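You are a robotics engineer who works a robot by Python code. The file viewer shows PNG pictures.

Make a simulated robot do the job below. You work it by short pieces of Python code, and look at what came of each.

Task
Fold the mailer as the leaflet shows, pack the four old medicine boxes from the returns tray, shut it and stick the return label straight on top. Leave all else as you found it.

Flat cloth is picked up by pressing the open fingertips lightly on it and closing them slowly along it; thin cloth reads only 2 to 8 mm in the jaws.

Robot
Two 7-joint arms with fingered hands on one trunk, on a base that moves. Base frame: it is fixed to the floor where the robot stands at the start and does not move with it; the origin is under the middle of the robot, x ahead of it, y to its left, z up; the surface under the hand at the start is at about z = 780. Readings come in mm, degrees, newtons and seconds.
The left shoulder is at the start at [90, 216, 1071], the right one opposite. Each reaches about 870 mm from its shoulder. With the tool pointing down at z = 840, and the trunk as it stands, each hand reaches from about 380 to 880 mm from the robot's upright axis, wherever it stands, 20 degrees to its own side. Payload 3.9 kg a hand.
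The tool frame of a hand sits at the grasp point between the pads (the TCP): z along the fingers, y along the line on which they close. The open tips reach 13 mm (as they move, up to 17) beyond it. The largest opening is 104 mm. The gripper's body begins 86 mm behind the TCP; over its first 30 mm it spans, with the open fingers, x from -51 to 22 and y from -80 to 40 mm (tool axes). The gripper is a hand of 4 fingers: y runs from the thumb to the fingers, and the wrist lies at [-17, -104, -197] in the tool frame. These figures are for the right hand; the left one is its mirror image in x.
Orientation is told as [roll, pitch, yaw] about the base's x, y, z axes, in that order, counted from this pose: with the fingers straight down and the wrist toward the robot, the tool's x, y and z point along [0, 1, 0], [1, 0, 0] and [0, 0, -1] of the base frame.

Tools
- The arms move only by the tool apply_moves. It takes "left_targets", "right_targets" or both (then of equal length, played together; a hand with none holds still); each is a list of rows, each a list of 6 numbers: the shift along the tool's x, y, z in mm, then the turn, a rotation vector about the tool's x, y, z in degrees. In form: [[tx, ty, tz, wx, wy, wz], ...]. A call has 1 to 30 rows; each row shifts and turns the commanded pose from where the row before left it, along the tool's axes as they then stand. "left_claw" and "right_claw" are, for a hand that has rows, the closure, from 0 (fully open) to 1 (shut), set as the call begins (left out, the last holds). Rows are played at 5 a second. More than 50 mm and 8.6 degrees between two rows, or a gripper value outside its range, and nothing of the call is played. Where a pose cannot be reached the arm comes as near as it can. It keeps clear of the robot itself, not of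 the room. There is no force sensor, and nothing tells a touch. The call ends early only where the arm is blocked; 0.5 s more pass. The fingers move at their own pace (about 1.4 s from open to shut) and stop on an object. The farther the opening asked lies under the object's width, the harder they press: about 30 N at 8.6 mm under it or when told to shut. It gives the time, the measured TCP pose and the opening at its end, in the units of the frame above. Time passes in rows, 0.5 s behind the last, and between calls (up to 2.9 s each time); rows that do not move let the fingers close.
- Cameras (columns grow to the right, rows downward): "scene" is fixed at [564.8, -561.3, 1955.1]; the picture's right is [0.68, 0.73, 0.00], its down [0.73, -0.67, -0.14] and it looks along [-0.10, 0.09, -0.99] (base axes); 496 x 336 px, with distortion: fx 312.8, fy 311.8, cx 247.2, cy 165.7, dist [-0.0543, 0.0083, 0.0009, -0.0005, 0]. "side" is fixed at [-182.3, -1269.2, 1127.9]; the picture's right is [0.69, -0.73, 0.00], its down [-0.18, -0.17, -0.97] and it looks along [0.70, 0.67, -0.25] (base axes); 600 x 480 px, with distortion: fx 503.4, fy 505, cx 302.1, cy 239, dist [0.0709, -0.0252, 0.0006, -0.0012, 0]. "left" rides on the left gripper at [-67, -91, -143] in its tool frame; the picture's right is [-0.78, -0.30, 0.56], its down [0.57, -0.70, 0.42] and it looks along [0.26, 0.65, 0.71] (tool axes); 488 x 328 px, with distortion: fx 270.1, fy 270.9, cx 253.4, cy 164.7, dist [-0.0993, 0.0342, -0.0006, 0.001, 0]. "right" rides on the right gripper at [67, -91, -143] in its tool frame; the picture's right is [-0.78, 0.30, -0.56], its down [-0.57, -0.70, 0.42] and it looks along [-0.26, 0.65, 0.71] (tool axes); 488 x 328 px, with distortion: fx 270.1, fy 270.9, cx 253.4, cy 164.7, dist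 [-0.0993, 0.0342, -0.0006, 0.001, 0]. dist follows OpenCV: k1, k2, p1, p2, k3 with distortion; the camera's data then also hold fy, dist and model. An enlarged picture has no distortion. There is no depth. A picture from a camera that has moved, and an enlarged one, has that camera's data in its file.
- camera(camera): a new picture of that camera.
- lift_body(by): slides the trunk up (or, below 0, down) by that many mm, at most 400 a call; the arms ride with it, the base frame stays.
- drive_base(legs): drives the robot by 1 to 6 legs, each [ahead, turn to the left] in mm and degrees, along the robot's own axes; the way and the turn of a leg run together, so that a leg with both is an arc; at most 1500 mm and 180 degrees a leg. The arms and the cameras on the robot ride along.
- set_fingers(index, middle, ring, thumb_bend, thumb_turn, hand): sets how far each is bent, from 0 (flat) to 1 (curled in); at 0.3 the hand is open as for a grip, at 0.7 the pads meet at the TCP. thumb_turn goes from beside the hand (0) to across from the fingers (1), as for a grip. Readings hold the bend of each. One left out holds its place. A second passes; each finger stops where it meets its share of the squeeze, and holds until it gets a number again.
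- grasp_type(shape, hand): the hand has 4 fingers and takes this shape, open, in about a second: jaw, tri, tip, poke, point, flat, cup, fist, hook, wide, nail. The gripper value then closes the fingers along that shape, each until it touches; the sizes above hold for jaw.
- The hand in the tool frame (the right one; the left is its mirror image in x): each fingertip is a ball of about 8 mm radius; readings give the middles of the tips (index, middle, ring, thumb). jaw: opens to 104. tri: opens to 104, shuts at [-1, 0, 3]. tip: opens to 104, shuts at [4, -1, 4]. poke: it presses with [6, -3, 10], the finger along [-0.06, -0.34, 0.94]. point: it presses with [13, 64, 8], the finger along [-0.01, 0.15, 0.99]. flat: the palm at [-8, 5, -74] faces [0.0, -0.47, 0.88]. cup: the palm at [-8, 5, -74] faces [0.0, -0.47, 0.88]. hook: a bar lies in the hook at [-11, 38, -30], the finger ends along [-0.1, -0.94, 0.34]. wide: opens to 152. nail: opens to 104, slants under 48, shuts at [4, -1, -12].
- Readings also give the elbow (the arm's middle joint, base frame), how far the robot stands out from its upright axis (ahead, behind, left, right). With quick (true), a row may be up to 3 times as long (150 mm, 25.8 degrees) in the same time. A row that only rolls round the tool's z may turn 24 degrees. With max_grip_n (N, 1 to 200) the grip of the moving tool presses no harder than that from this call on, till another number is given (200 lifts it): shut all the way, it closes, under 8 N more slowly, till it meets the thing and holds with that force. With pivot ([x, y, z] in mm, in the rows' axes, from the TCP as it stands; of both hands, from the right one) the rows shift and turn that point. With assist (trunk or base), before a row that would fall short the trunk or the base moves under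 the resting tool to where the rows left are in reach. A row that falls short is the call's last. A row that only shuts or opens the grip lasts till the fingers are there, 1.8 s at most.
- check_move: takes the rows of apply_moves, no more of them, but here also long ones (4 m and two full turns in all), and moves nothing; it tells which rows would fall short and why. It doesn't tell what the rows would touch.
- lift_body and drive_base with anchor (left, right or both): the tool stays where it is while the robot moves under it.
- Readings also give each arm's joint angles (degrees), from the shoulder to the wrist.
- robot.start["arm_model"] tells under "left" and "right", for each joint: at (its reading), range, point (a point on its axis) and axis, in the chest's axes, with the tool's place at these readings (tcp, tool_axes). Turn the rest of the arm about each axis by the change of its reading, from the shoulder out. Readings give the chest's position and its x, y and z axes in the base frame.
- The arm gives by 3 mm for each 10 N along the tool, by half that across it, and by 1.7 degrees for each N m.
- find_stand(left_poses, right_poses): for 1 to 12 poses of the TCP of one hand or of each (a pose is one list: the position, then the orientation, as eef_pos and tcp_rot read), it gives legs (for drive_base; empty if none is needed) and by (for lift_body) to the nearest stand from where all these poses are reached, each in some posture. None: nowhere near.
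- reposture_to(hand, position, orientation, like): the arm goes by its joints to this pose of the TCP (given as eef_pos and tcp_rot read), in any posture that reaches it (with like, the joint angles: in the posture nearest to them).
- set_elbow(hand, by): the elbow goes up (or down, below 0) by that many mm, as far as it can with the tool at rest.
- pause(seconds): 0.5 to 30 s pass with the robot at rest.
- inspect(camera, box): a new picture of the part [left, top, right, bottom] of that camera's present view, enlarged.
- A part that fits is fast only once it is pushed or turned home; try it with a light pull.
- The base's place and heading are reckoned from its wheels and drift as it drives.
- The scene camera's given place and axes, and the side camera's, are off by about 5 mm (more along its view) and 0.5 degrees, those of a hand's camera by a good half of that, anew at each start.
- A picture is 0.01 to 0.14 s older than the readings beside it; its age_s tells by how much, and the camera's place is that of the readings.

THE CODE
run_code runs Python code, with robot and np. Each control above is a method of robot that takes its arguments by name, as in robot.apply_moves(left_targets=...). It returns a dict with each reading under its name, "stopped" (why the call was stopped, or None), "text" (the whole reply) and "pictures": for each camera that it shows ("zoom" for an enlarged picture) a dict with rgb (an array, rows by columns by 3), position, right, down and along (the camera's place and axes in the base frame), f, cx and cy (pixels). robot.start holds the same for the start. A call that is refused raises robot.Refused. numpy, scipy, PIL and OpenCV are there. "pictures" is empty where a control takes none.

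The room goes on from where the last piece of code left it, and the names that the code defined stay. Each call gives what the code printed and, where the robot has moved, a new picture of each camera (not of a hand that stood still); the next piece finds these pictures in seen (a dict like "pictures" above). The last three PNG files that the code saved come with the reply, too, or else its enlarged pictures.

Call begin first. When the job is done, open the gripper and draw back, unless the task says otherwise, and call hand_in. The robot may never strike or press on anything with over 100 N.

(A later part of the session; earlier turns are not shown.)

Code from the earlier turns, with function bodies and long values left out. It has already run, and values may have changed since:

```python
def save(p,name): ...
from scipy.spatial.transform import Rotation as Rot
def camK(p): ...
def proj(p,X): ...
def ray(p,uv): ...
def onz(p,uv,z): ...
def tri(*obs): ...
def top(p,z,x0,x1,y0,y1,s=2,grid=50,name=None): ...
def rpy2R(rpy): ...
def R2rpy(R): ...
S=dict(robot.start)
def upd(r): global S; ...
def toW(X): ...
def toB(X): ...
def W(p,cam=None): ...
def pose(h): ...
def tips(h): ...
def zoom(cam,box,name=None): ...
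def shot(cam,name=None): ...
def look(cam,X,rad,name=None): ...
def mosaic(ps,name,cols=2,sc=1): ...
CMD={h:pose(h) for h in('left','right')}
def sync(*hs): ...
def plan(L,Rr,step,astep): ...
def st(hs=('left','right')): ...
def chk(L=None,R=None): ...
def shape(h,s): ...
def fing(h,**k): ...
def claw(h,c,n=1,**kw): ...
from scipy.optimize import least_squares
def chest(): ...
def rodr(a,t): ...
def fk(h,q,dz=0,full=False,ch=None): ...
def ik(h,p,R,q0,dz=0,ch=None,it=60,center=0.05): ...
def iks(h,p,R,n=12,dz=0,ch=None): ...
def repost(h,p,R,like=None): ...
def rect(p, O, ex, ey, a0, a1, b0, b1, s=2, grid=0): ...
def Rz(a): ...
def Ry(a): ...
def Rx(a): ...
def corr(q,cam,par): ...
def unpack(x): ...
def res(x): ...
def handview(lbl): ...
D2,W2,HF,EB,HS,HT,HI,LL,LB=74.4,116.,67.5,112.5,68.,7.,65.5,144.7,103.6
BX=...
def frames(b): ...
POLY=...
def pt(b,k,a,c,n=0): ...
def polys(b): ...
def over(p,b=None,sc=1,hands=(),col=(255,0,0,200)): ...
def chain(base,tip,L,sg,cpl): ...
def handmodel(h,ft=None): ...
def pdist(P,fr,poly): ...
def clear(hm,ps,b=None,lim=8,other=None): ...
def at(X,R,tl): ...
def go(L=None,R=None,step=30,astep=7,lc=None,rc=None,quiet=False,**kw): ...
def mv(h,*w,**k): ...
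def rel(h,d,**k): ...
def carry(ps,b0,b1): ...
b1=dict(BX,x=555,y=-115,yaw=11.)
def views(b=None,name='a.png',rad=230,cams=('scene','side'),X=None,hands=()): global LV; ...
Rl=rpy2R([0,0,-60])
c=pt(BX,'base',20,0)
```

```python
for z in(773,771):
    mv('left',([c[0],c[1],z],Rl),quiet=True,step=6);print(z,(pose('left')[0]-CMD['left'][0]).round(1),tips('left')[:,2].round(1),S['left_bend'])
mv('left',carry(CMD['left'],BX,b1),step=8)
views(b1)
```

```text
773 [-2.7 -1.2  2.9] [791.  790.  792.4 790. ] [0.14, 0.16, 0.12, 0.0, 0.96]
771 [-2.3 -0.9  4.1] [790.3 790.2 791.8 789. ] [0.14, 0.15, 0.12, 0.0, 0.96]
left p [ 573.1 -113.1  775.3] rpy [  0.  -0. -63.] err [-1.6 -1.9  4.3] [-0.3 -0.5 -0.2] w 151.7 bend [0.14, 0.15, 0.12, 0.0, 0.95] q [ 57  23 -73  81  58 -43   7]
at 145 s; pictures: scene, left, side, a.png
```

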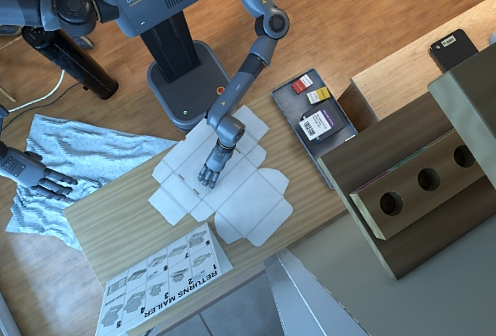

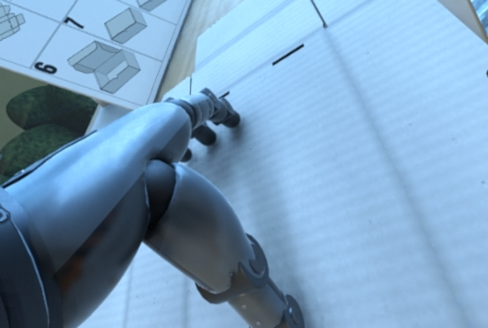

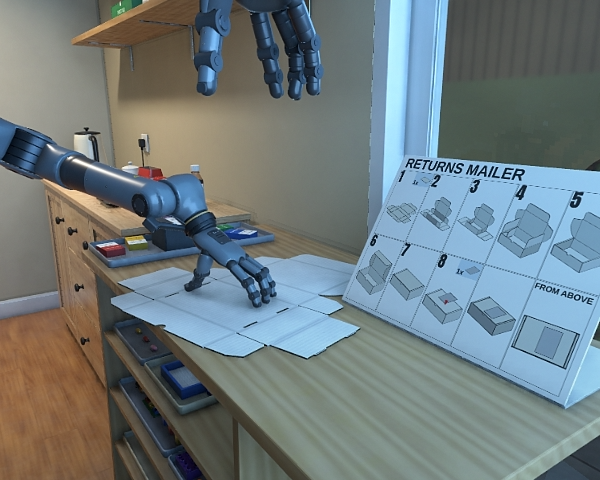

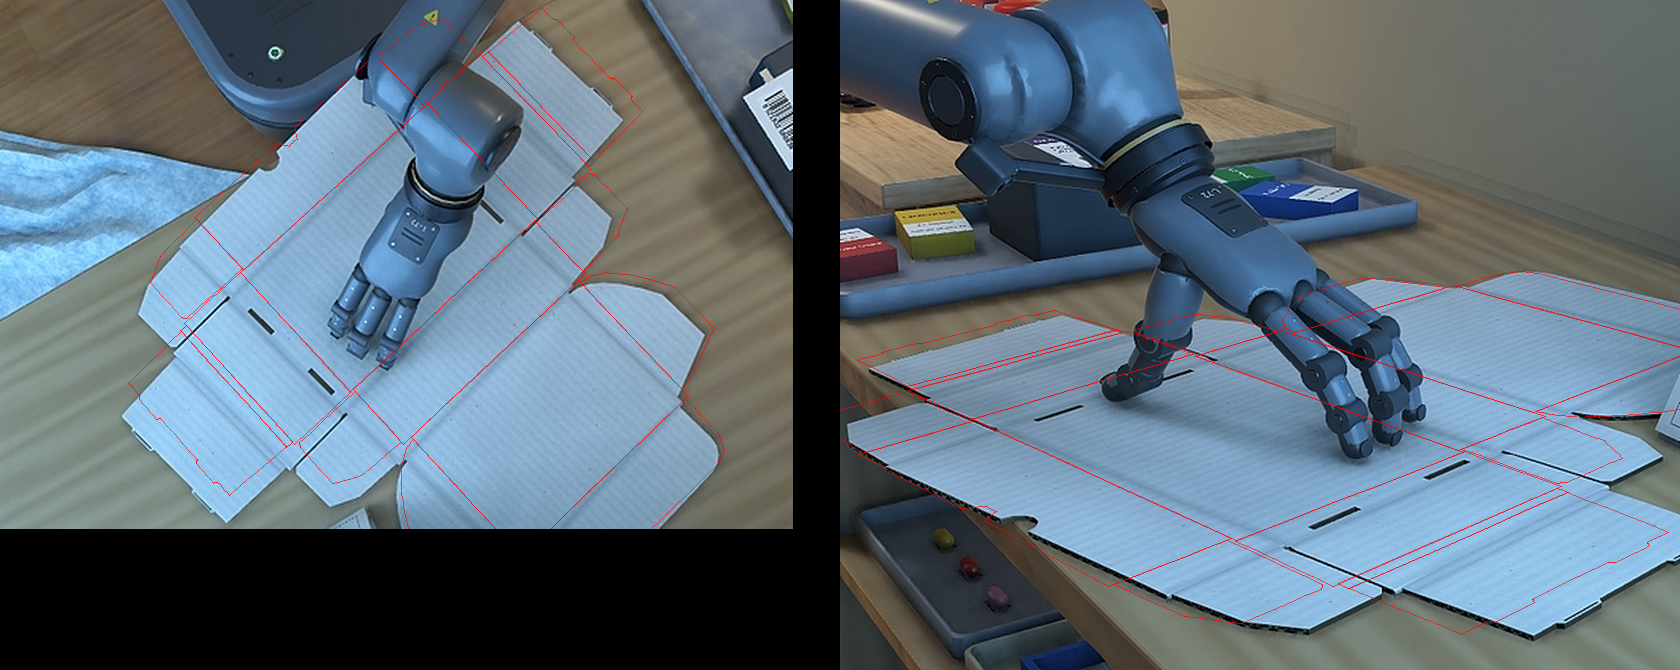

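```python
rel('left',[0,0,15],quiet=True,step=8); mv('left',([520,120,960],rpy2R([0,0,-30])),quiet=True)
from scipy.ndimage import map_coordinates,gaussian_filter
def inpoly(Q,poly):
    V_=np.array(poly,float);U=np.roll(V_,-1,0)-V_;y=Q[:,1:2]
    cr=((V_[:,1]>y)!=((V_+U)[:,1]>y))&(Q[:,0:1]<V_[:,0]+(y-V_[:,1])*U[:,0]/np.where(U[:,1]==0,1e-9,U[:,1]))
    return cr.sum(1)%2==1
def occl():
    o=[]
    for h in('left','right'):
        hm=handmodel(h);p,R=pose(h);o.append(np.c_[p+hm[0]@R.T,hm[1]+3])
        pts=fk(h,S[h+'_joint angles'],full=True)[2]
        for a,b_ in((1,3),(3,5)): o.append(np.c_[np.linspace(pts[a],pts[b_],10),np.full(10,60)])
    return np.concatenate(o)
SLOT=[[(a-15,b-2.2),(a+15,b-2.2),(a+15,b+2.2),(a-15,b+2.2)] for a in(39.2,-39.2) for b in(109,-109)]
LEAF=[((748,-258,780),(0.5,0,0.866),(0,-1,0),(-0.866,0,0.5)),[(0,0),(300,0),(300,480),(0,480)]]
PAR={'F':'base','B':'base','L':'B','T':'L','DL':'L','DR':'L','FL':'F','FR':'F','BL':'B','BR':'B','SL':'base','SR':'base'}
def samples(b):
    out=[]
    for k,P in list(POLY.items())+[('base',s) for s in SLOT]:
        if k[0]=='U' or (k=='base' and P is POLY['base']): continue
        for i in range(len(P)):
            p0=np.array(P[i],float);p1=np.array(P[(i+1)%len(P)],float);Ln=np.linalg.norm(p1-p0)
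            if Ln<9: continue
            if k!='base':
                if p0[0]==0 and p1[0]==0 and b[k]<40: continue
                ch=None
                if k=='B' and p0[0]==p1[0]==HF: continue
                if k=='L' and not(p0[0]==p1[0]==0): continue
                if k in'FB' and p0[1]==p1[1]: continue
                if k[0]=='S' and p0[0]==p1[0]==HS and b['I'+k[1]]<60: continue
            n=max(1,int(Ln/8))
            for t in (np.arange(n)+.5)/n: out.append((k,*(p0+(p1-p0)*t),*((p1-p0)/Ln)))
    return out
def fit(vs,keys,b=None,rng_=(8,5,3,2),only=None,verbose=True):
    b=dict(b or BX); 
    for rg in rng_:
        sm=[s for s in samples(b) if only is None or s[0] in only];f=frames(b);ob=[]
        X=np.array([f[s[0]][0]+s[1]*f[s[0]][1]+s[2]*f[s[0]][2] for s in sm]);T=np.array([s[3]*f[s[0]][1]+s[4]*f[s[0]][2] for s in sm]);N=np.array([f[s[0]][3] for s in sm]);K_=np.array([s[0] for s in sm])
        for v in vs:
            if 'occ' not in v: v['occ']=occl()
            c=v['position'];sg=np.sign(((c-X)*N).sum(1))*1.5;Xs=X+N*sg[:,None];D=c-Xs;dist=np.linalg.norm(D,axis=1);D/=dist[:,None];vis=np.ones(len(X),bool)
            for k,(o,d,e,n),pl in [(k,f[k],POLY[k]) for k in f]+[('leaf',[np.array(z,float) for z in LEAF[0]],LEAF[1])]:
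                t=((o-Xs)@n)/(D@n+1e-9);Hh=Xs+D*t[:,None]-o;vis&=~((t>3)&(t<dist)&inpoly(np.c_[Hh@d,Hh@e],pl)&(K_!=k))
            w=v['occ'][None,:,:3]-Xs[:,None];t=(w*D[:,None]).sum(2);d2=(w*w).sum(2)-t*t
            far=np.linalg.norm(v['occ'][:,:3]-c,axis=1)>v['occ'][:,3]+12
            vis&=~((t>0)&(t<dist[:,None])&(d2<v['occ'][:,3]**2)&far).any(1)
            u=proj(v,Xs);tt=proj(v,Xs+T)-u;tl=np.linalg.norm(tt,axis=1)+1e-9;tt/=tl[:,None];nn=np.c_[-tt[:,1],tt[:,0]];ppm=v['f']/dist
            g=gaussian_filter(v['rgb'].astype(float),(0.8,0.8,0));Hh,Ww=g.shape[:2]
            for i in np.where(vis&(u[:,0]>6)&(u[:,0]<Ww-6)&(u[:,1]>6)&(u[:,1]<Hh-6))[0]:
                R_=max(rg*ppm[i],1.5);o=np.arange(-R_,R_+.01,0.4);pp=u[i]+o[:,None,None]*nn[i]+np.array([-2,0,2])[None,:,None]*tt[i]
                I=map_coordinates(g[...,2],[pp[...,1],pp[...,0]],order=1,mode='nearest').mean(1);G=np.abs(np.gradient(I))/0.4*np.exp(-0.5*(o/R_)**2);j=G.argmax()
                if G[j]>2.5 and 0<j<len(o)-1: ob.append((v,i,u[i]+o[j]*nn[i],nn[i],ppm[i],sg[i]))
        grp={}
        for o in ob: grp.setdefault(id(o[0]),[]).append(o)
        G_=[(g[0][0],np.array([o[1] for o in g]),*[np.array([o[j] for o in g]) for j in(2,3,4,5)]) for g in grp.values()]
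        A_=np.array([s[1] for s in sm]);C_=np.array([s[2] for s in sm]);x0=np.array([b[k] for k in keys],float)
        def rs(x):
            f=frames(dict(b,**dict(zip(keys,x))));FA={k:np.array(f[k]) for k in f};M=np.array([FA[k] for k in K_]);X=M[:,0]+A_[:,None]*M[:,1]+C_[:,None]*M[:,2]
            return np.concatenate([((proj(v,X[i]+M[i,3]*sg[:,None])-uv)*nn).sum(1)/pm for v,i,uv,nn,pm,sg in G_]+[(x-x0)*0.1])
        so=least_squares(rs,x0,loss='cauchy',f_scale=max(0.7,rg/4));b.update(dict(zip(keys,so.x)))
    if verbose: print({k:round(float(b[k]),1) for k in keys},'n',len(ob),'med',np.median(np.abs(so.fun)).round(2))
    return b
def grab(cams=('scene','side'),rad=230,X=None,b=None):
    global LV
    b=b or BX;X=[b['x']+20,b['y'],840] if X is None else X
    LV={c_:(look(c_,X,rad*(0.8 if c_=='side' else 1)) if c_ in('scene','side') else shot(c_)) for c_ in cams}
    oc=occl()
    for v in LV.values(): v['occ']=oc
    return list(LV.values())
def show(b=None,name='a.png',hands=(),al=130):
    mosaic([over(v,b or BX,sc=1.6 if k!='side' else 1.35,hands=hands,col=(255,0,0,al)) for k,v in LV.items()],name)
BX=fit(grab(('scene','side','left')),['x','y','yaw']);show()
```

```text
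{'x': 564.4, 'y': -135.1, 'yaw': 13.5} n 727 med 0.22
at 152 s; pictures: scene, left, side, a.png
```

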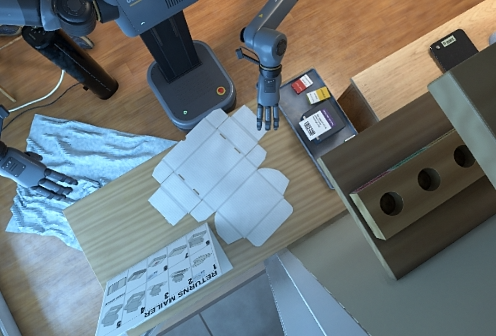

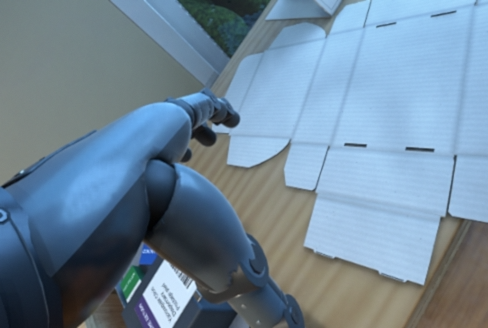

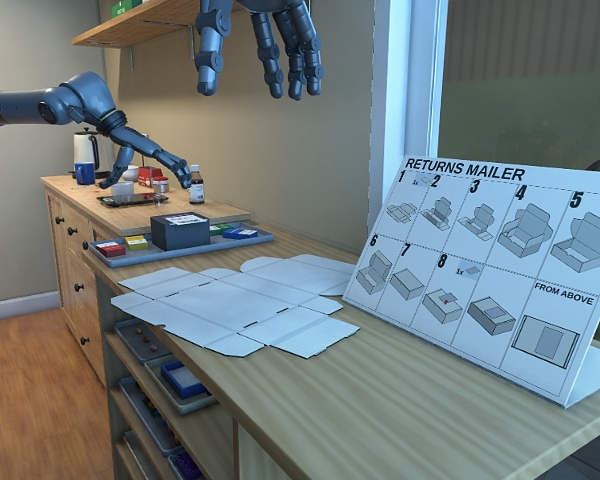

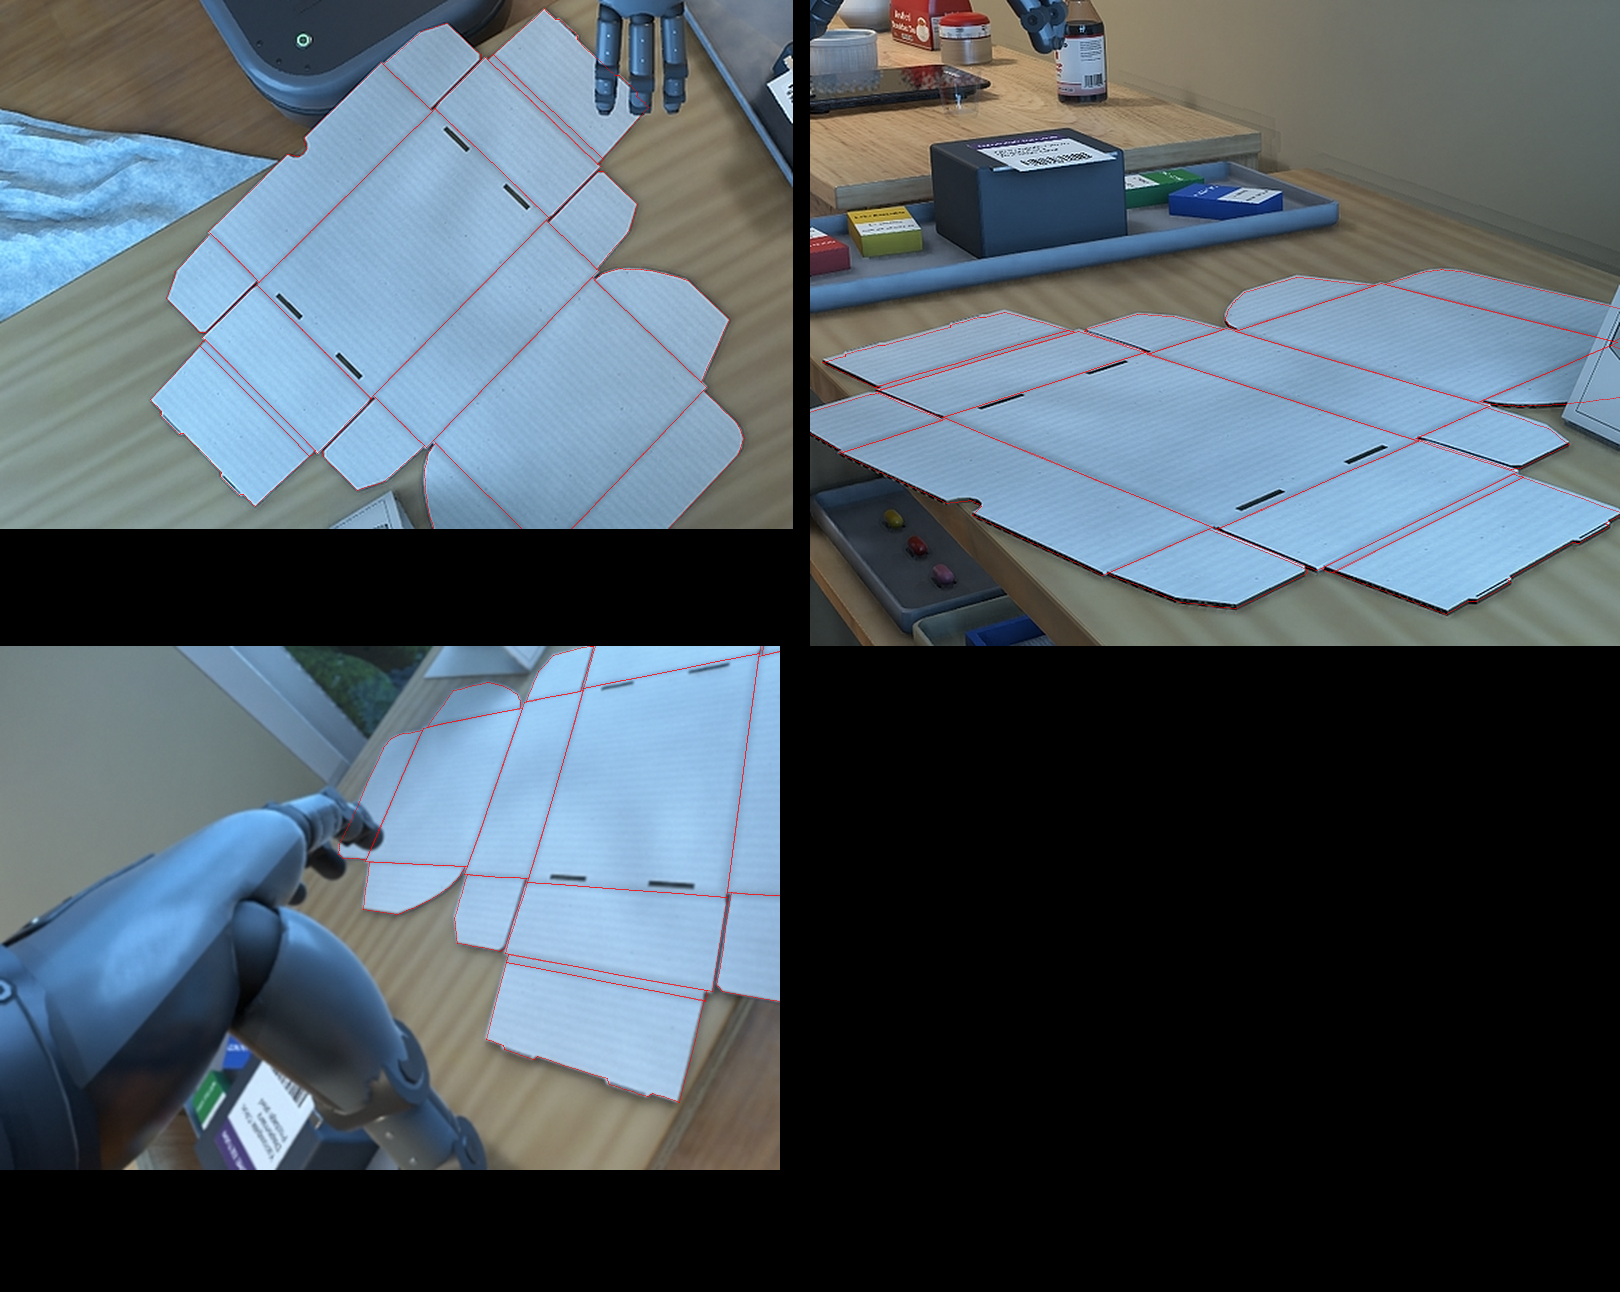

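```python
fing('right',index=0.0,middle=0.95,ring=0.95,thumb_bend=0.9,thumb_turn=0.8); robot.pause(seconds=1); upd(robot.pause(seconds=0.5))
print(S['right_fingertips'],S['right_bend'])
hmR=handmodel('right');ftR=np.array(S['right_fingertips'])
def touch(hm,R,tl,b,k,a,c,side=-1,gap=0):
    # tool point tl over panel point (a,c), backed off along the normal till the hand just touches the panel
    fr=frames(b)[k];X=fr[0]+a*fr[1]+c*fr[2];n=fr[3]*side
    for d in np.arange(70,-1,-0.5):
        ps_=at(X+d*n,R,tl)
        if (pdist(ps_[0]+hm[0]@R.T,fr,POLY[k])-hm[1]).min()<=gap: break
    return ps_
def ikpath(h,path,q=None):
    q=np.array(S[h+'_joint angles']) if q is None else q;last=CMD[h]
    for p,R in path:
        rv=Rot.from_matrix(last[1].T@R).as_rotvec()
        for t in(.25,.5,.75,1): q,e,mg,el=ik(h,last[0]+(p-last[0])*t,last[1]@Rot.from_rotvec(rv*t).as_matrix(),q,it=20)
        last=(p,R);print('  ik',np.round(p),q.round(),'err',round(e,1),'mg',round(mg),'elbow',el.round())
Rr=rpy2R([0,-15,38]);RLh=rpy2R([0,0,-76]);holdL=(np.r_[pt(BX,'base',5,0)[:2],769.],RLh);hmL=handmodel('left')
pathF=[]
for th in[0,10,20,30,45,60,75,90,100,110,120]:
    b=dict(BX,F=th);ps_=touch(hmR,Rr,ftR[0],b,'F',np.interp(th,[0,30,120],[53,50,50]),88);pathF.append(ps_)
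    print(th,(ps_[0]+Rr@ftR[0]).round(),clear(hmR,ps_,b,other=(hmL,holdL)),clear(hmL,holdL,b))
pre=(pathF[0][0]+[-35,-25,-6],Rr)
app=[(np.array([420,-330,1000.]),rpy2R([0,-10,35])),(pre[0]+[0,0,90],Rr),pre]
ikpath('right',app+[pathF[0],pathF[-1]])
print(chk(R=app+pathF))
```

```text
[[16.2, 95.2, -25.6], [-10.7, -15.0, -42.4], [-27.2, -21.0, -35.1], [22.1, 23.4, -18.5]] [0.0, 0.92, 0.88, 0.94, 0.82]
0 [420. -79. 748.] {'F': ('idx2', -0.2), 'table': ('idxT', 1.1)} {'base': ('thT', -9.0), 'table': ('midT', -6.3)}
10 [417. -80. 763.] {'F': ('idx2', -0.0), 'table': ('idxT', 4.0)} {'base': ('thT', -9.0), 'table': ('midT', -6.3)}
20 [417. -80. 777.] {'F': ('idx2', -0.1), 'table': ('idxT', 3.9)} {'base': ('thT', -9.0), 'table': ('midT', -6.3)}
30 [420. -79. 789.] {'F': ('idx2', -0.1), 'table': ('idxT', 5.1)} {'base': ('thT', -9.0), 'table': ('midT', -6.3)}
45 [427. -78. 806.] {'F': ('idx2', -0.5)} {'base': ('thT', -9.0), 'table': ('midT', -6.3)}
60 [438. -75. 819.] {'F': ('idx2', -0.3)} {'base': ('thT', -9.0), 'table': ('midT', -6.3)}
75 [450. -72. 827.] {'F': ('idxT', -0.0)} {'base': ('thT', -9.0), 'table': ('midT', -6.3)}
90 [462. -69. 832.] {'F': ('idxT', -0.0)} {'base': ('thT', -9.0), 'table': ('midT', -6.3)}
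100 [471. -67. 832.] {'F': ('idxT', -0.0)} {'base': ('thT', -9.0), 'table': ('midT', -6.3)}
110 [479. -65. 832.] {'F': ('idxT', -0.0)} {'base': ('thT', -9.0), 'table': ('midT', -6.3)}
120 [488. -63. 830.] {'F': ('idxT', -0.0)} {'base': ('thT', -9.0), 'table': ('midT', -6.3)}
  ik [ 420. -330. 1000.] [ 79. 134. -90. 143. 119. -28. -24.] err 8.9 mg 1 elbow [ -13. -471. 1288.]
  ik [ 328. -170.  783.] [-65. 146.  25. 143. 143.  51. -46.] err 121.3 mg 1 elbow [ 236. -409. 1303.]
  ik [ 328. -170.  693.] [-65. 146.  26. 138. 135.  64. -42.] err 346.1 mg 1 elbow [ 237. -408. 1303.]
  ik [ 363. -145.  699.] [-65. 146.  31. 135. 141.  60. -41.] err 341.4 mg 1 elbow [ 238. -406. 1304.]
  ik [ 430. -128.  780.] [-65. 146.  39. 130. 154.  40. -44.] err 177.4 mg 1 elbow [ 239. -403. 1307.]
right hand would fall short: row 2, 3, 4, 5, 6, 7, 8, 9, 10, 11, 12, 13, 14 (row 2: joint 4, 5 at its end (1 is at the shoulder); short by 221.0 mm and 5.0 degrees; another posture of the arm reaches the last pose; with assist the robot looks for a place from which the rows are in reach)
right fingertips at the last pose, as now bent (base frame): [[299.0, -481.0, 829.0], [212.0, -556.0, 817.0], [216.0, -573.0, 809.0], [236.0, -507.0, 804.0]]
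at 156 s; pictures: scene, right, side
```

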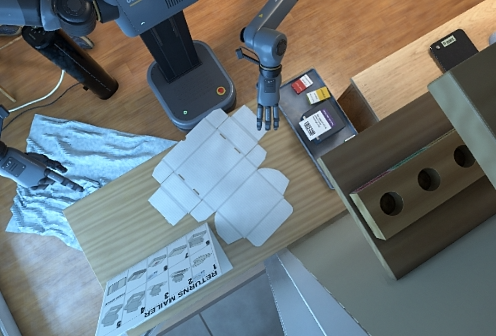

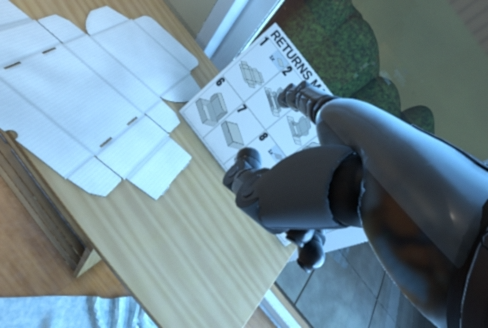

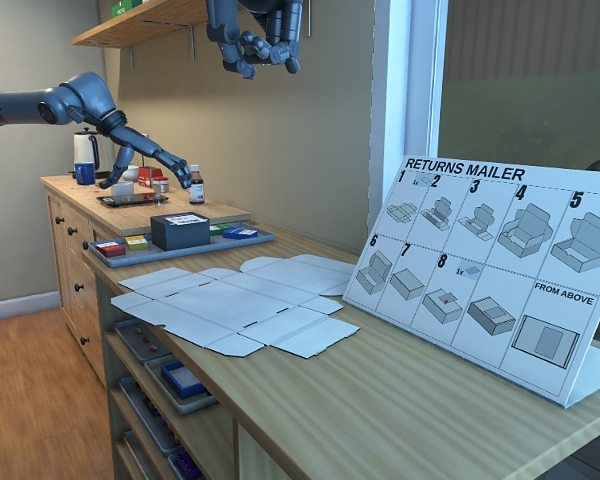

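```python
for ps_ in [pre,pathF[-1],(np.array([480,-280,950.]),rpy2R([0,-10,35]))]:
    print(ps_[0])
    for o in iks('right',*ps_,n=16)[:6]: print('  ',o[0].round(),round(o[1]),o[2].round())
```

```text
[ 327.66270193 -169.69466736  693.13272575]
   [ -35.   43.  -17.  111. -102.   19.  120.] 31 [ -69. -404.  990.]
   [-25.  61. -41. 115. -43.  -7.  73.] 29 [ -12. -463. 1031.]
   [-27.  59. -40. 117. -30.  -8.  57.] 27 [ -22. -456. 1025.]
   [-31.  55. -37. 121.  -8. -11.  31.] 23 [ -41. -442. 1016.]
   [-38.  40. -26. 127.  28. -23. -16.] 17 [ -88. -385.  986.]
   [ 38.  81. -98. 131. 141.  33. -78.] 13 [ 177. -492. 1130.]
[ 430.4985915  -128.36892274  780.18399594]
   [ -22.   12.   -0.  117. -132.   56.  133.] 27 [ -17. -278.  901.]
   [ 21.  77. -73. 124. -23. -22.  83.] 20 [ 148. -492. 1095.]
   [  8.  72. -59. 126.  -9. -24.  62.] 18 [ 114. -487. 1061.]
   [ -6.  61. -43. 129.   9. -29.  34.] 15 [  68. -464. 1013.]
   [  20.   76.  -52.  122. -149.   22. -144.] 15 [ 153. -492. 1099.]
   [-17.  38. -28. 131.  23. -42.   0.] 13 [   7. -389.  943.]
[ 480. -280.  950.]
   [-32. 105.  10. 115. -52.  21. 139.] 29 [  82. -503. 1242.]
   [  -4.   44.   19.  115. -108.   75.  152.] 20 [  78. -429.  970.]
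   [-14.  68.   9. 135.  71. -54.   0.] 9 [  51. -492. 1067.]
   [-15. 137. -11. 136.  97.   7.  13.] 8 [ 129. -427. 1370.]
   [ 30. 116. -52. 138.  81. -12.  15.] 6 [  87. -490. 1288.]
   [ 46. 115. -67. 139.  80. -14.  14.] 5 [  85. -492. 1282.]
at 156 s; pictures: none, as the robot has not moved
```

```python
mv('right',([520,-330,980],rpy2R([0,-5,35])))
upd(robot.set_elbow(hand='right',by=-220)); st(['right']); print(toW(S['right_elbow']))
app=[(np.array([440,-250,860.]),rpy2R([0,-10,38])),(pre[0]+[0,0,90],Rr),pre]
print(chk(R=app+pathF))
```

```text
right p [ 517.3 -331.4  979.6] rpy [ 0. -5. 35.] err [-2.7 -1.4 -0.4] [-0.1  0.2  0.2] w 58.0 bend [0.0, 0.95, 0.95, 0.94, 0.82] q [ 59 111 -68 126 109 -31 -11]
right p [ 517.8 -331.5  979.9] rpy [ 0. -5. 35.] err [-2.2 -1.5 -0.1] [0.  0.1 0.2] w 58.0 bend [0.0, 0.95, 0.95, 0.94, 0.82] q [ 87 112 -94 126 109 -34 -11]
[  95.20301635 -493.01703386 1255.3       ]
every row is in reach
right fingertips at the last pose, as now bent (base frame): [[299.0, -481.0, 829.0], [214.0, -555.0, 824.0], [219.0, -573.0, 828.0], [236.0, -507.0, 804.0]]
at 162 s; pictures: scene, right, side
```

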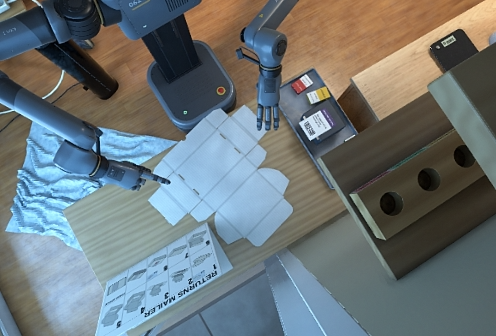

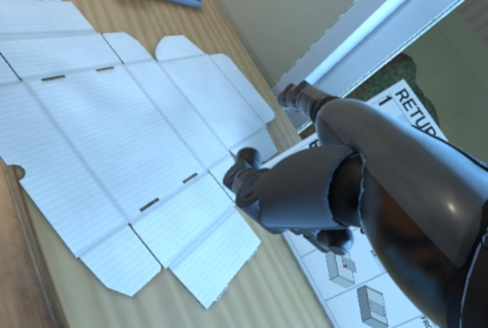

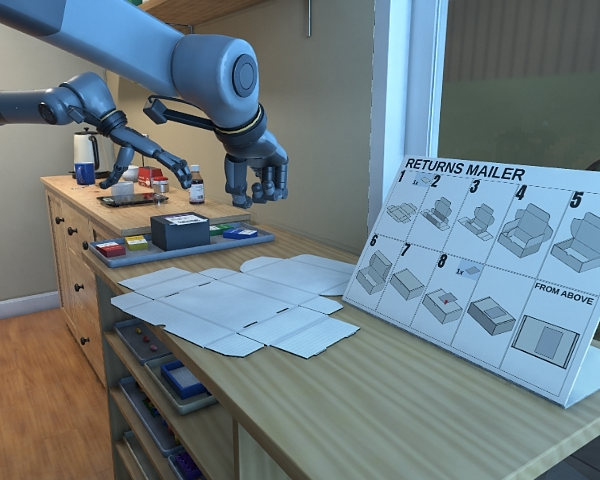

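```python
mv('left',(holdL[0]+[0,0,40],RLh),quiet=True); mv('left',holdL,step=10)
hmR=handmodel('right')
for a,b_ in zip(app[:-1],app[1:]):
    for t in np.linspace(0,1,6): print(clear(hmR,(a[0]*(1-t)+b_[0]*t,b_[1]),lim=25),end=' ')
mv('right',*app)
print(tips('right')[0]); grab(X=[480,-120,800],rad=180);show(hands=['right'])
```

```text
left p [ 565.4 -135.3  774.8] rpy [  0.  -0. -76.] err [-3.8 -1.3  5.8] [-0.3 -0.5  0. ] w 151.8 bend [0.14, 0.15, 0.12, 0.0, 0.96] q [ 62  19 -74  75  73 -43 -13]
{} {} {} {} {} {} {} {} {'F': ('idxT', 20.7)} {'F': ('idxT', 17.4)} {'F': ('idx3', 23.3)} {} right p [ 321.3 -173.1  695.5] rpy [  0. -15.  38.] err [-6.4 -3.4  2.4] [-0.1  0.2  0.3] w 58.0 bend [0.0, 0.95, 0.95, 0.94, 0.82] q [-26  63 -41 116 -47  -6  78]
[ 378.32484738 -107.41973889  744.5691149 ]
at 170 s; pictures: scene, right, left, side, a.png
```

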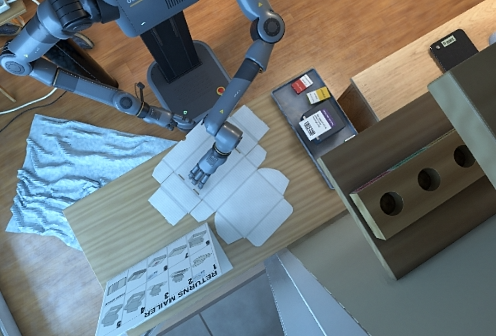

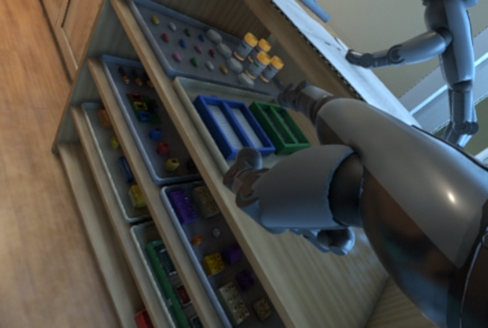

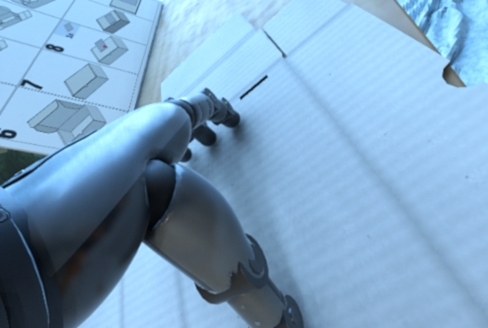

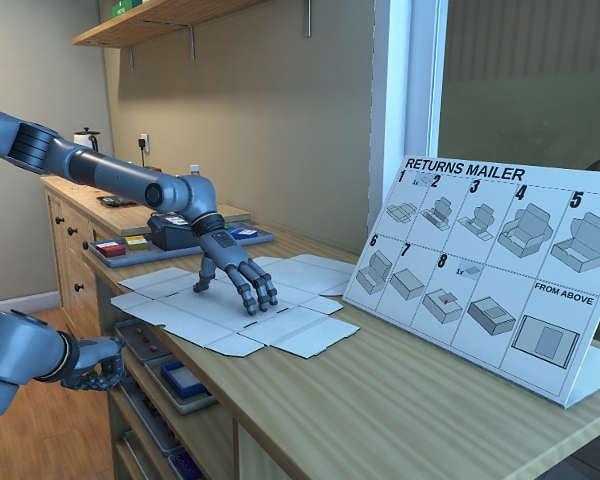

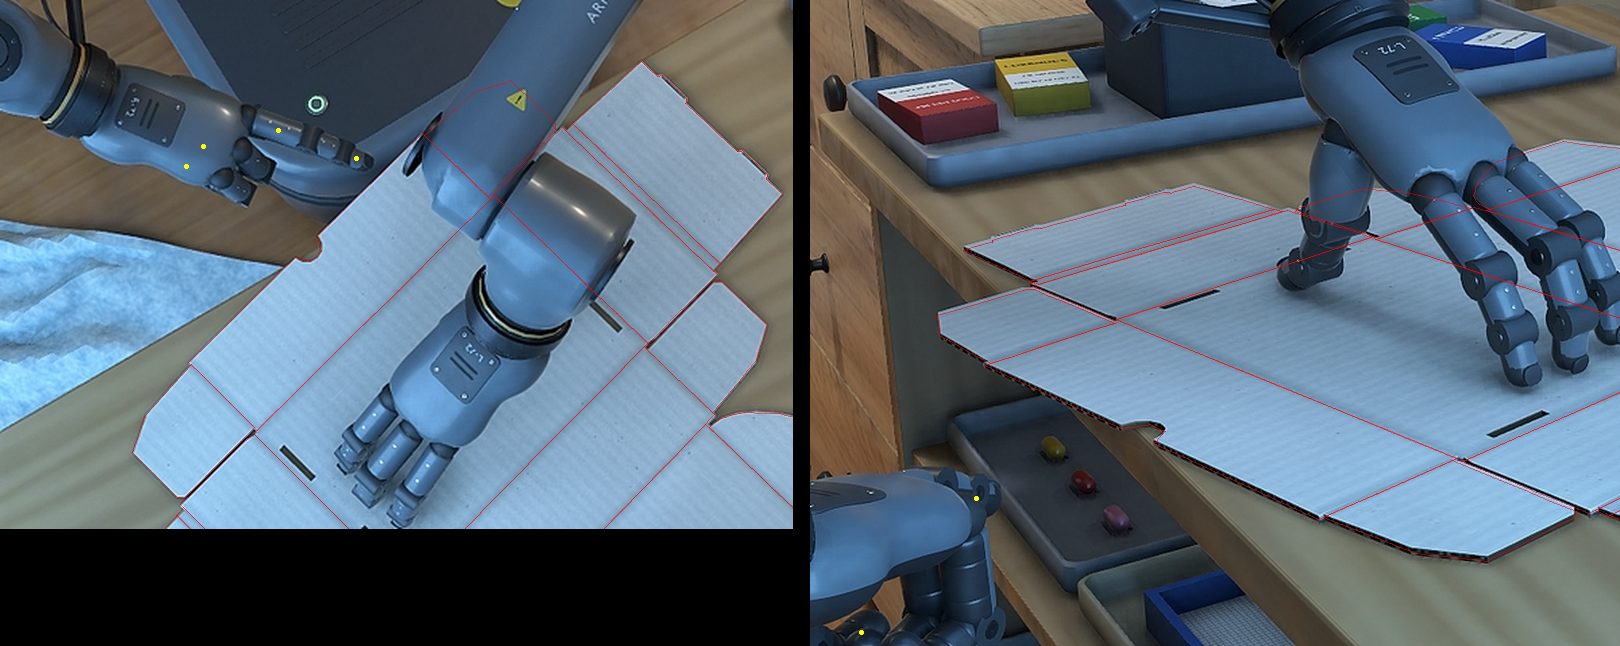

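```python
sync('right')
mv('right',(pathF[0][0]+[-3,0,-2],Rr),*[(p+[-2,0,0],R) for p,R in pathF[1:5]],step=8)
print(tips('right')[0]); st(['left'])
BX=fit(grab(X=[500,-120,800],rad=190),['x','y','yaw','F'],dict(BX,F=45));show(hands=['right'])
```

```text
right p [ 369.3 -142.   752.4] rpy [ -0. -15.  38.] err [ 1.8  1.  -4.5] [-0.3  0.1 -0.1] w 58.7 bend [0.0, 0.95, 0.95, 0.94, 0.82] q [ -3  75 -58 126 -32 -20  79]
[426.77557398 -75.32357199 801.24610178]
left p [ 566.  -135.2  779. ] rpy [  0.  -1. -76.] err [-3.2 -1.2 10. ] [-0.5 -0.6 -0.2] w 151.8 bend [0.14, 0.16, 0.12, 0.0, 0.96] q [ 62  19 -73  75  73 -43 -14]
{'x': 565.6, 'y': -134.4, 'yaw': 13.1, 'F': 37.2} n 213 med 0.3
at 174 s; pictures: scene, right, side, a.png
```

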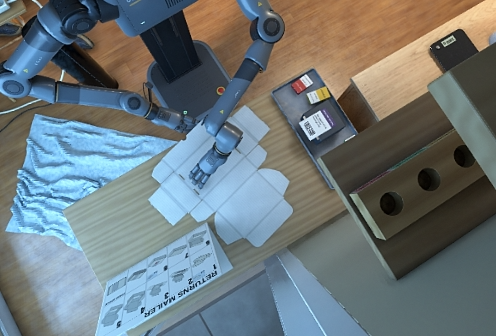

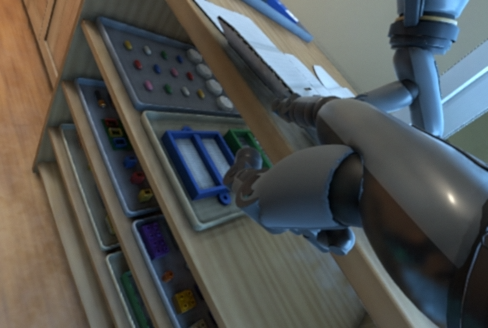

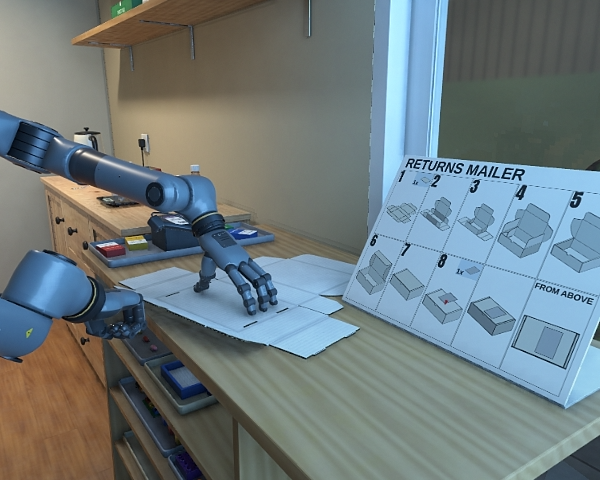

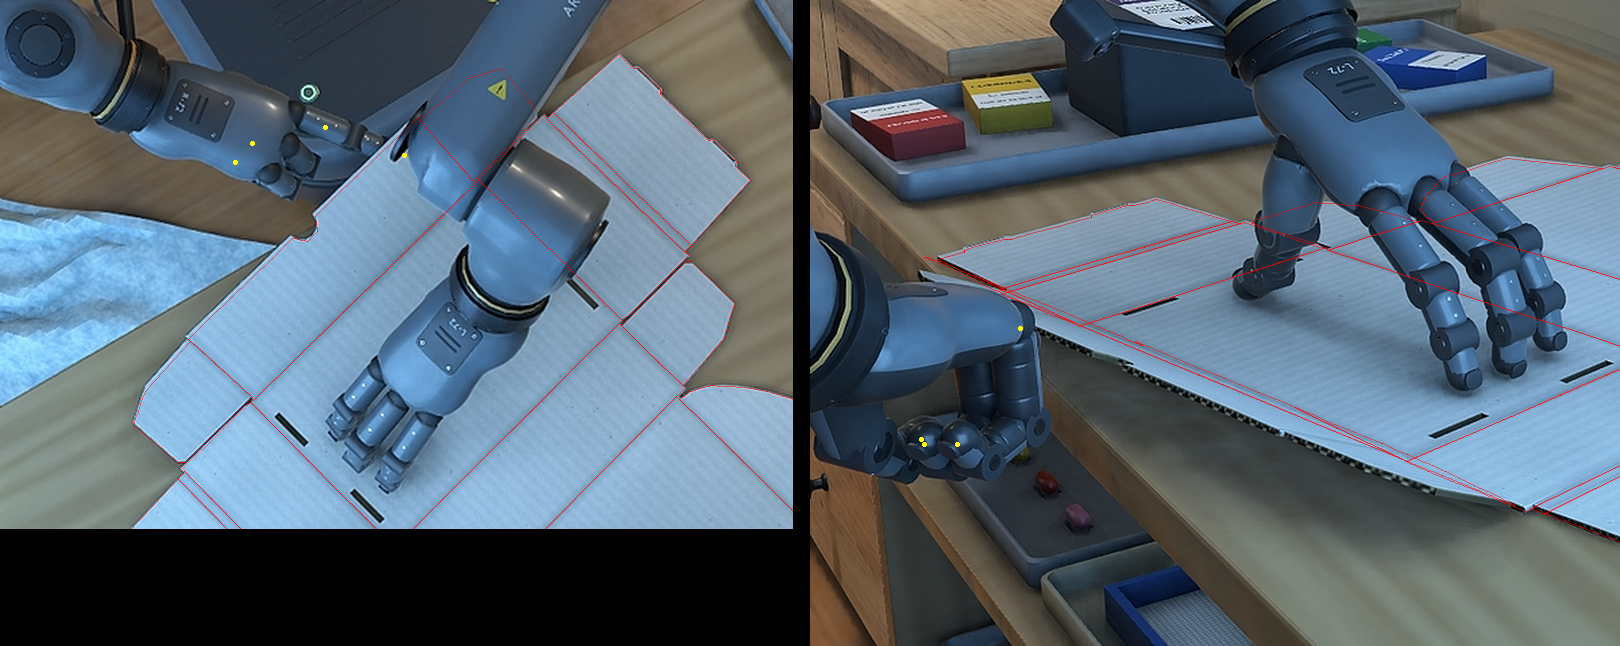

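```python
b=fit(list(LV.values()),['x','y','z','pitch','roll','yaw','F','FR','FL','B','SR','SL'],dict(BX,F=30))
rel('left',[0,0,-4],step=4); st(['right']); print(tips('left'))
grab(X=[500,-150,800],rad=190)
b=fit(list(LV.values()),['x','y','z','pitch','roll','yaw','F','FR','FL','B','SR','SL'],b);show(b)
zoom('side',[170,280,290,376],'b.png')
```

```text
{'x': 565.6, 'y': -134.4, 'z': 781.5, 'pitch': 0.1, 'roll': -0.0, 'yaw': 13.1, 'F': 27.0, 'FR': 0.1, 'FL': -8.4, 'B': 0.3, 'SR': -0.0, 'SL': 0.1} n 233 med 0.14
left p [ 567.2 -135.   776. ] rpy [  1.  -1. -76.] err [-2.  -1.1 11. ] [-0.8 -0.8 -0.3] w 151.6 bend [0.14, 0.16, 0.12, 0.0, 0.96] q [ 61  18 -73  74  73 -43 -14]
right p [ 369.3 -142.8  752.2] rpy [ -0. -15.  38.] err [ 1.8  0.2 -4.7] [-0.3  0.3 -0.2] w 56.3 bend [0.02, 0.95, 0.95, 0.94, 0.82] q [ -3  75 -58 125 -32 -20  79]
[[ 571.36130161 -218.14782086  791.66582676]
 [ 597.10102445 -213.03439306  790.05973691]
 [ 622.83981582 -207.72485581  793.65187177]
 [ 546.30994325  -51.65642234  789.49703379]]
{'x': 566.0, 'y': -134.5, 'z': 781.4, 'pitch': 0.1, 'roll': -0.0, 'yaw': 13.2, 'F': 35.3, 'FR': 2.9, 'FL': -33.3, 'B': 0.2, 'SR': -0.2, 'SL': 0.1} n 251 med 0.2
at 175 s; pictures: scene, right, side, a.png, b.png
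```

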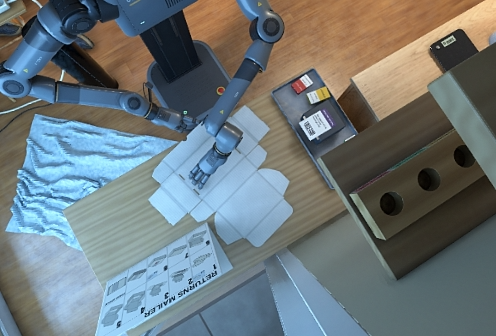

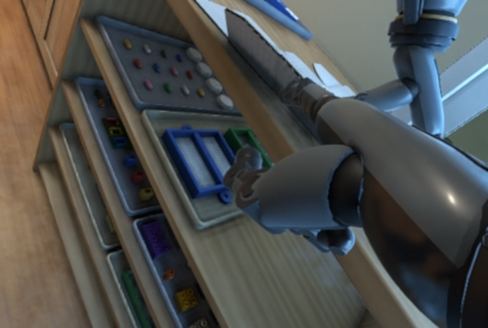

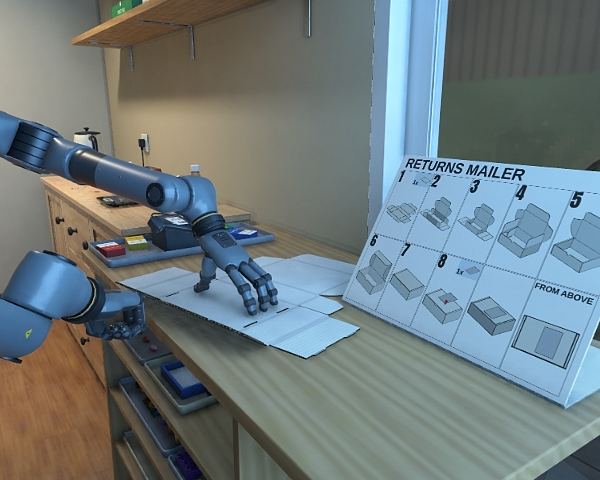

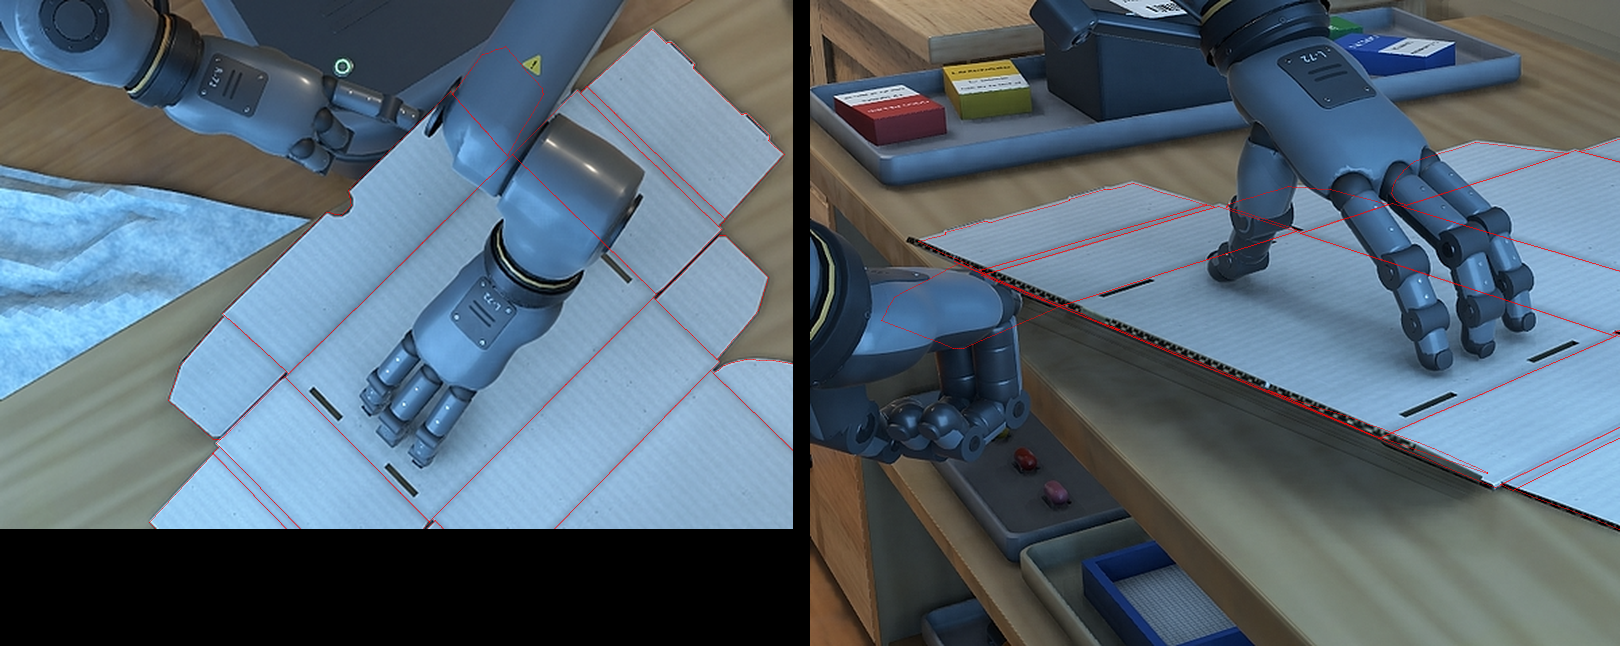

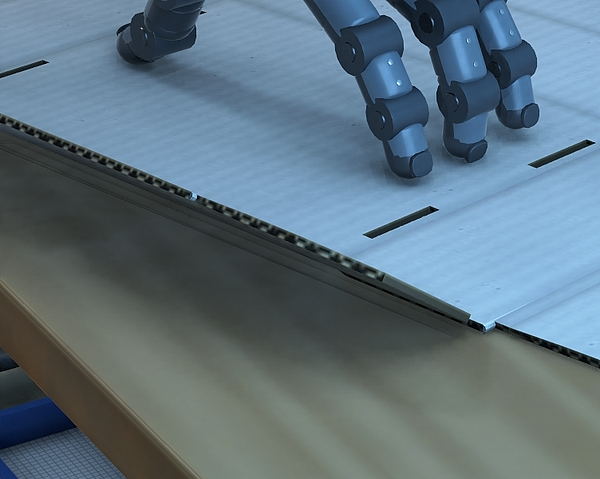

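```python
BX.update(x=566.,y=-134.5,yaw=13.2,F=36)
def arc(hm,R,tl,k,angs,a,c,b=None,**kw): return [touch(hm,R,tl,dict(b or BX,**{k:t}),k,a,c,**kw) for t in angs]
mv('right',*arc(hmR,Rr,ftR[0],'F',[55,70,85,100],52,88),step=8); st(['left'])
b=fit(grab(X=[520,-130,810],rad=190),['x','y','yaw','F'],dict(BX,F=98)); print(tips('right')[0]);show(b,'b.png')
mv('right',*arc(hmR,Rr,ftR[0],'F',[80,60,45],52,88),step=8); st(['left'])
grab(X=[520,-130,810],rad=190)
for f0 in(55,70,85): b2=fit(list(LV.values()),['x','y','yaw','F'],dict(b,F=f0))
show(b2)
```

```text
right p [ 415.8 -129.8  783.1] rpy [ -0. -15.  39.] err [-0.1  1.4 -1.9] [-0.2 -0.3  0.5] w 50.3 bend [0.07, 0.95, 0.95, 0.94, 0.82] q [ 12  76 -64 127 -18 -22  74]
left p [ 568.4 -135.9  775.3] rpy [  1.  -1. -77.] err [-0.8 -1.9 10.3] [-0.6 -0.8 -0.6] w 151.7 bend [0.14, 0.15, 0.12, 0.0, 0.96] q [ 62  18 -73  74  74 -43 -15]
{'x': 568.8, 'y': -134.6, 'yaw': 12.0, 'F': 97.1} n 265 med 0.38
[468.48501816 -66.64035315 821.18634661]
right p [ 374.  -140.8  757.1] rpy [ -0. -15.  38.] err [ 3.9  1.2 -1.2] [-0.1 -0.1 -0.2] w 58.5 bend [0.0, 0.95, 0.95, 0.94, 0.82] q [ -2  75 -58 126 -32 -20  80]
left p [ 568.6 -136.   775.3] rpy [  1.  -1. -77.] err [-0.6 -2.  10.3] [-0.5 -0.7 -0.7] w 151.7 bend [0.14, 0.16, 0.12, 0.0, 0.96] q [ 62  18 -73  74  74 -43 -15]
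{'x': 569.1, 'y': -134.4, 'yaw': 12.1, 'F': 62.2} n 289 med 0.28
{'x': 569.1, 'y': -134.4, 'yaw': 12.1, 'F': 62.2} n 290 med 0.29
{'x': 569.1, 'y': -134.5, 'yaw': 12.1, 'F': 86.5} n 224 med 0.29
at 180 s; pictures: scene, right, side, b.png, a.png
```

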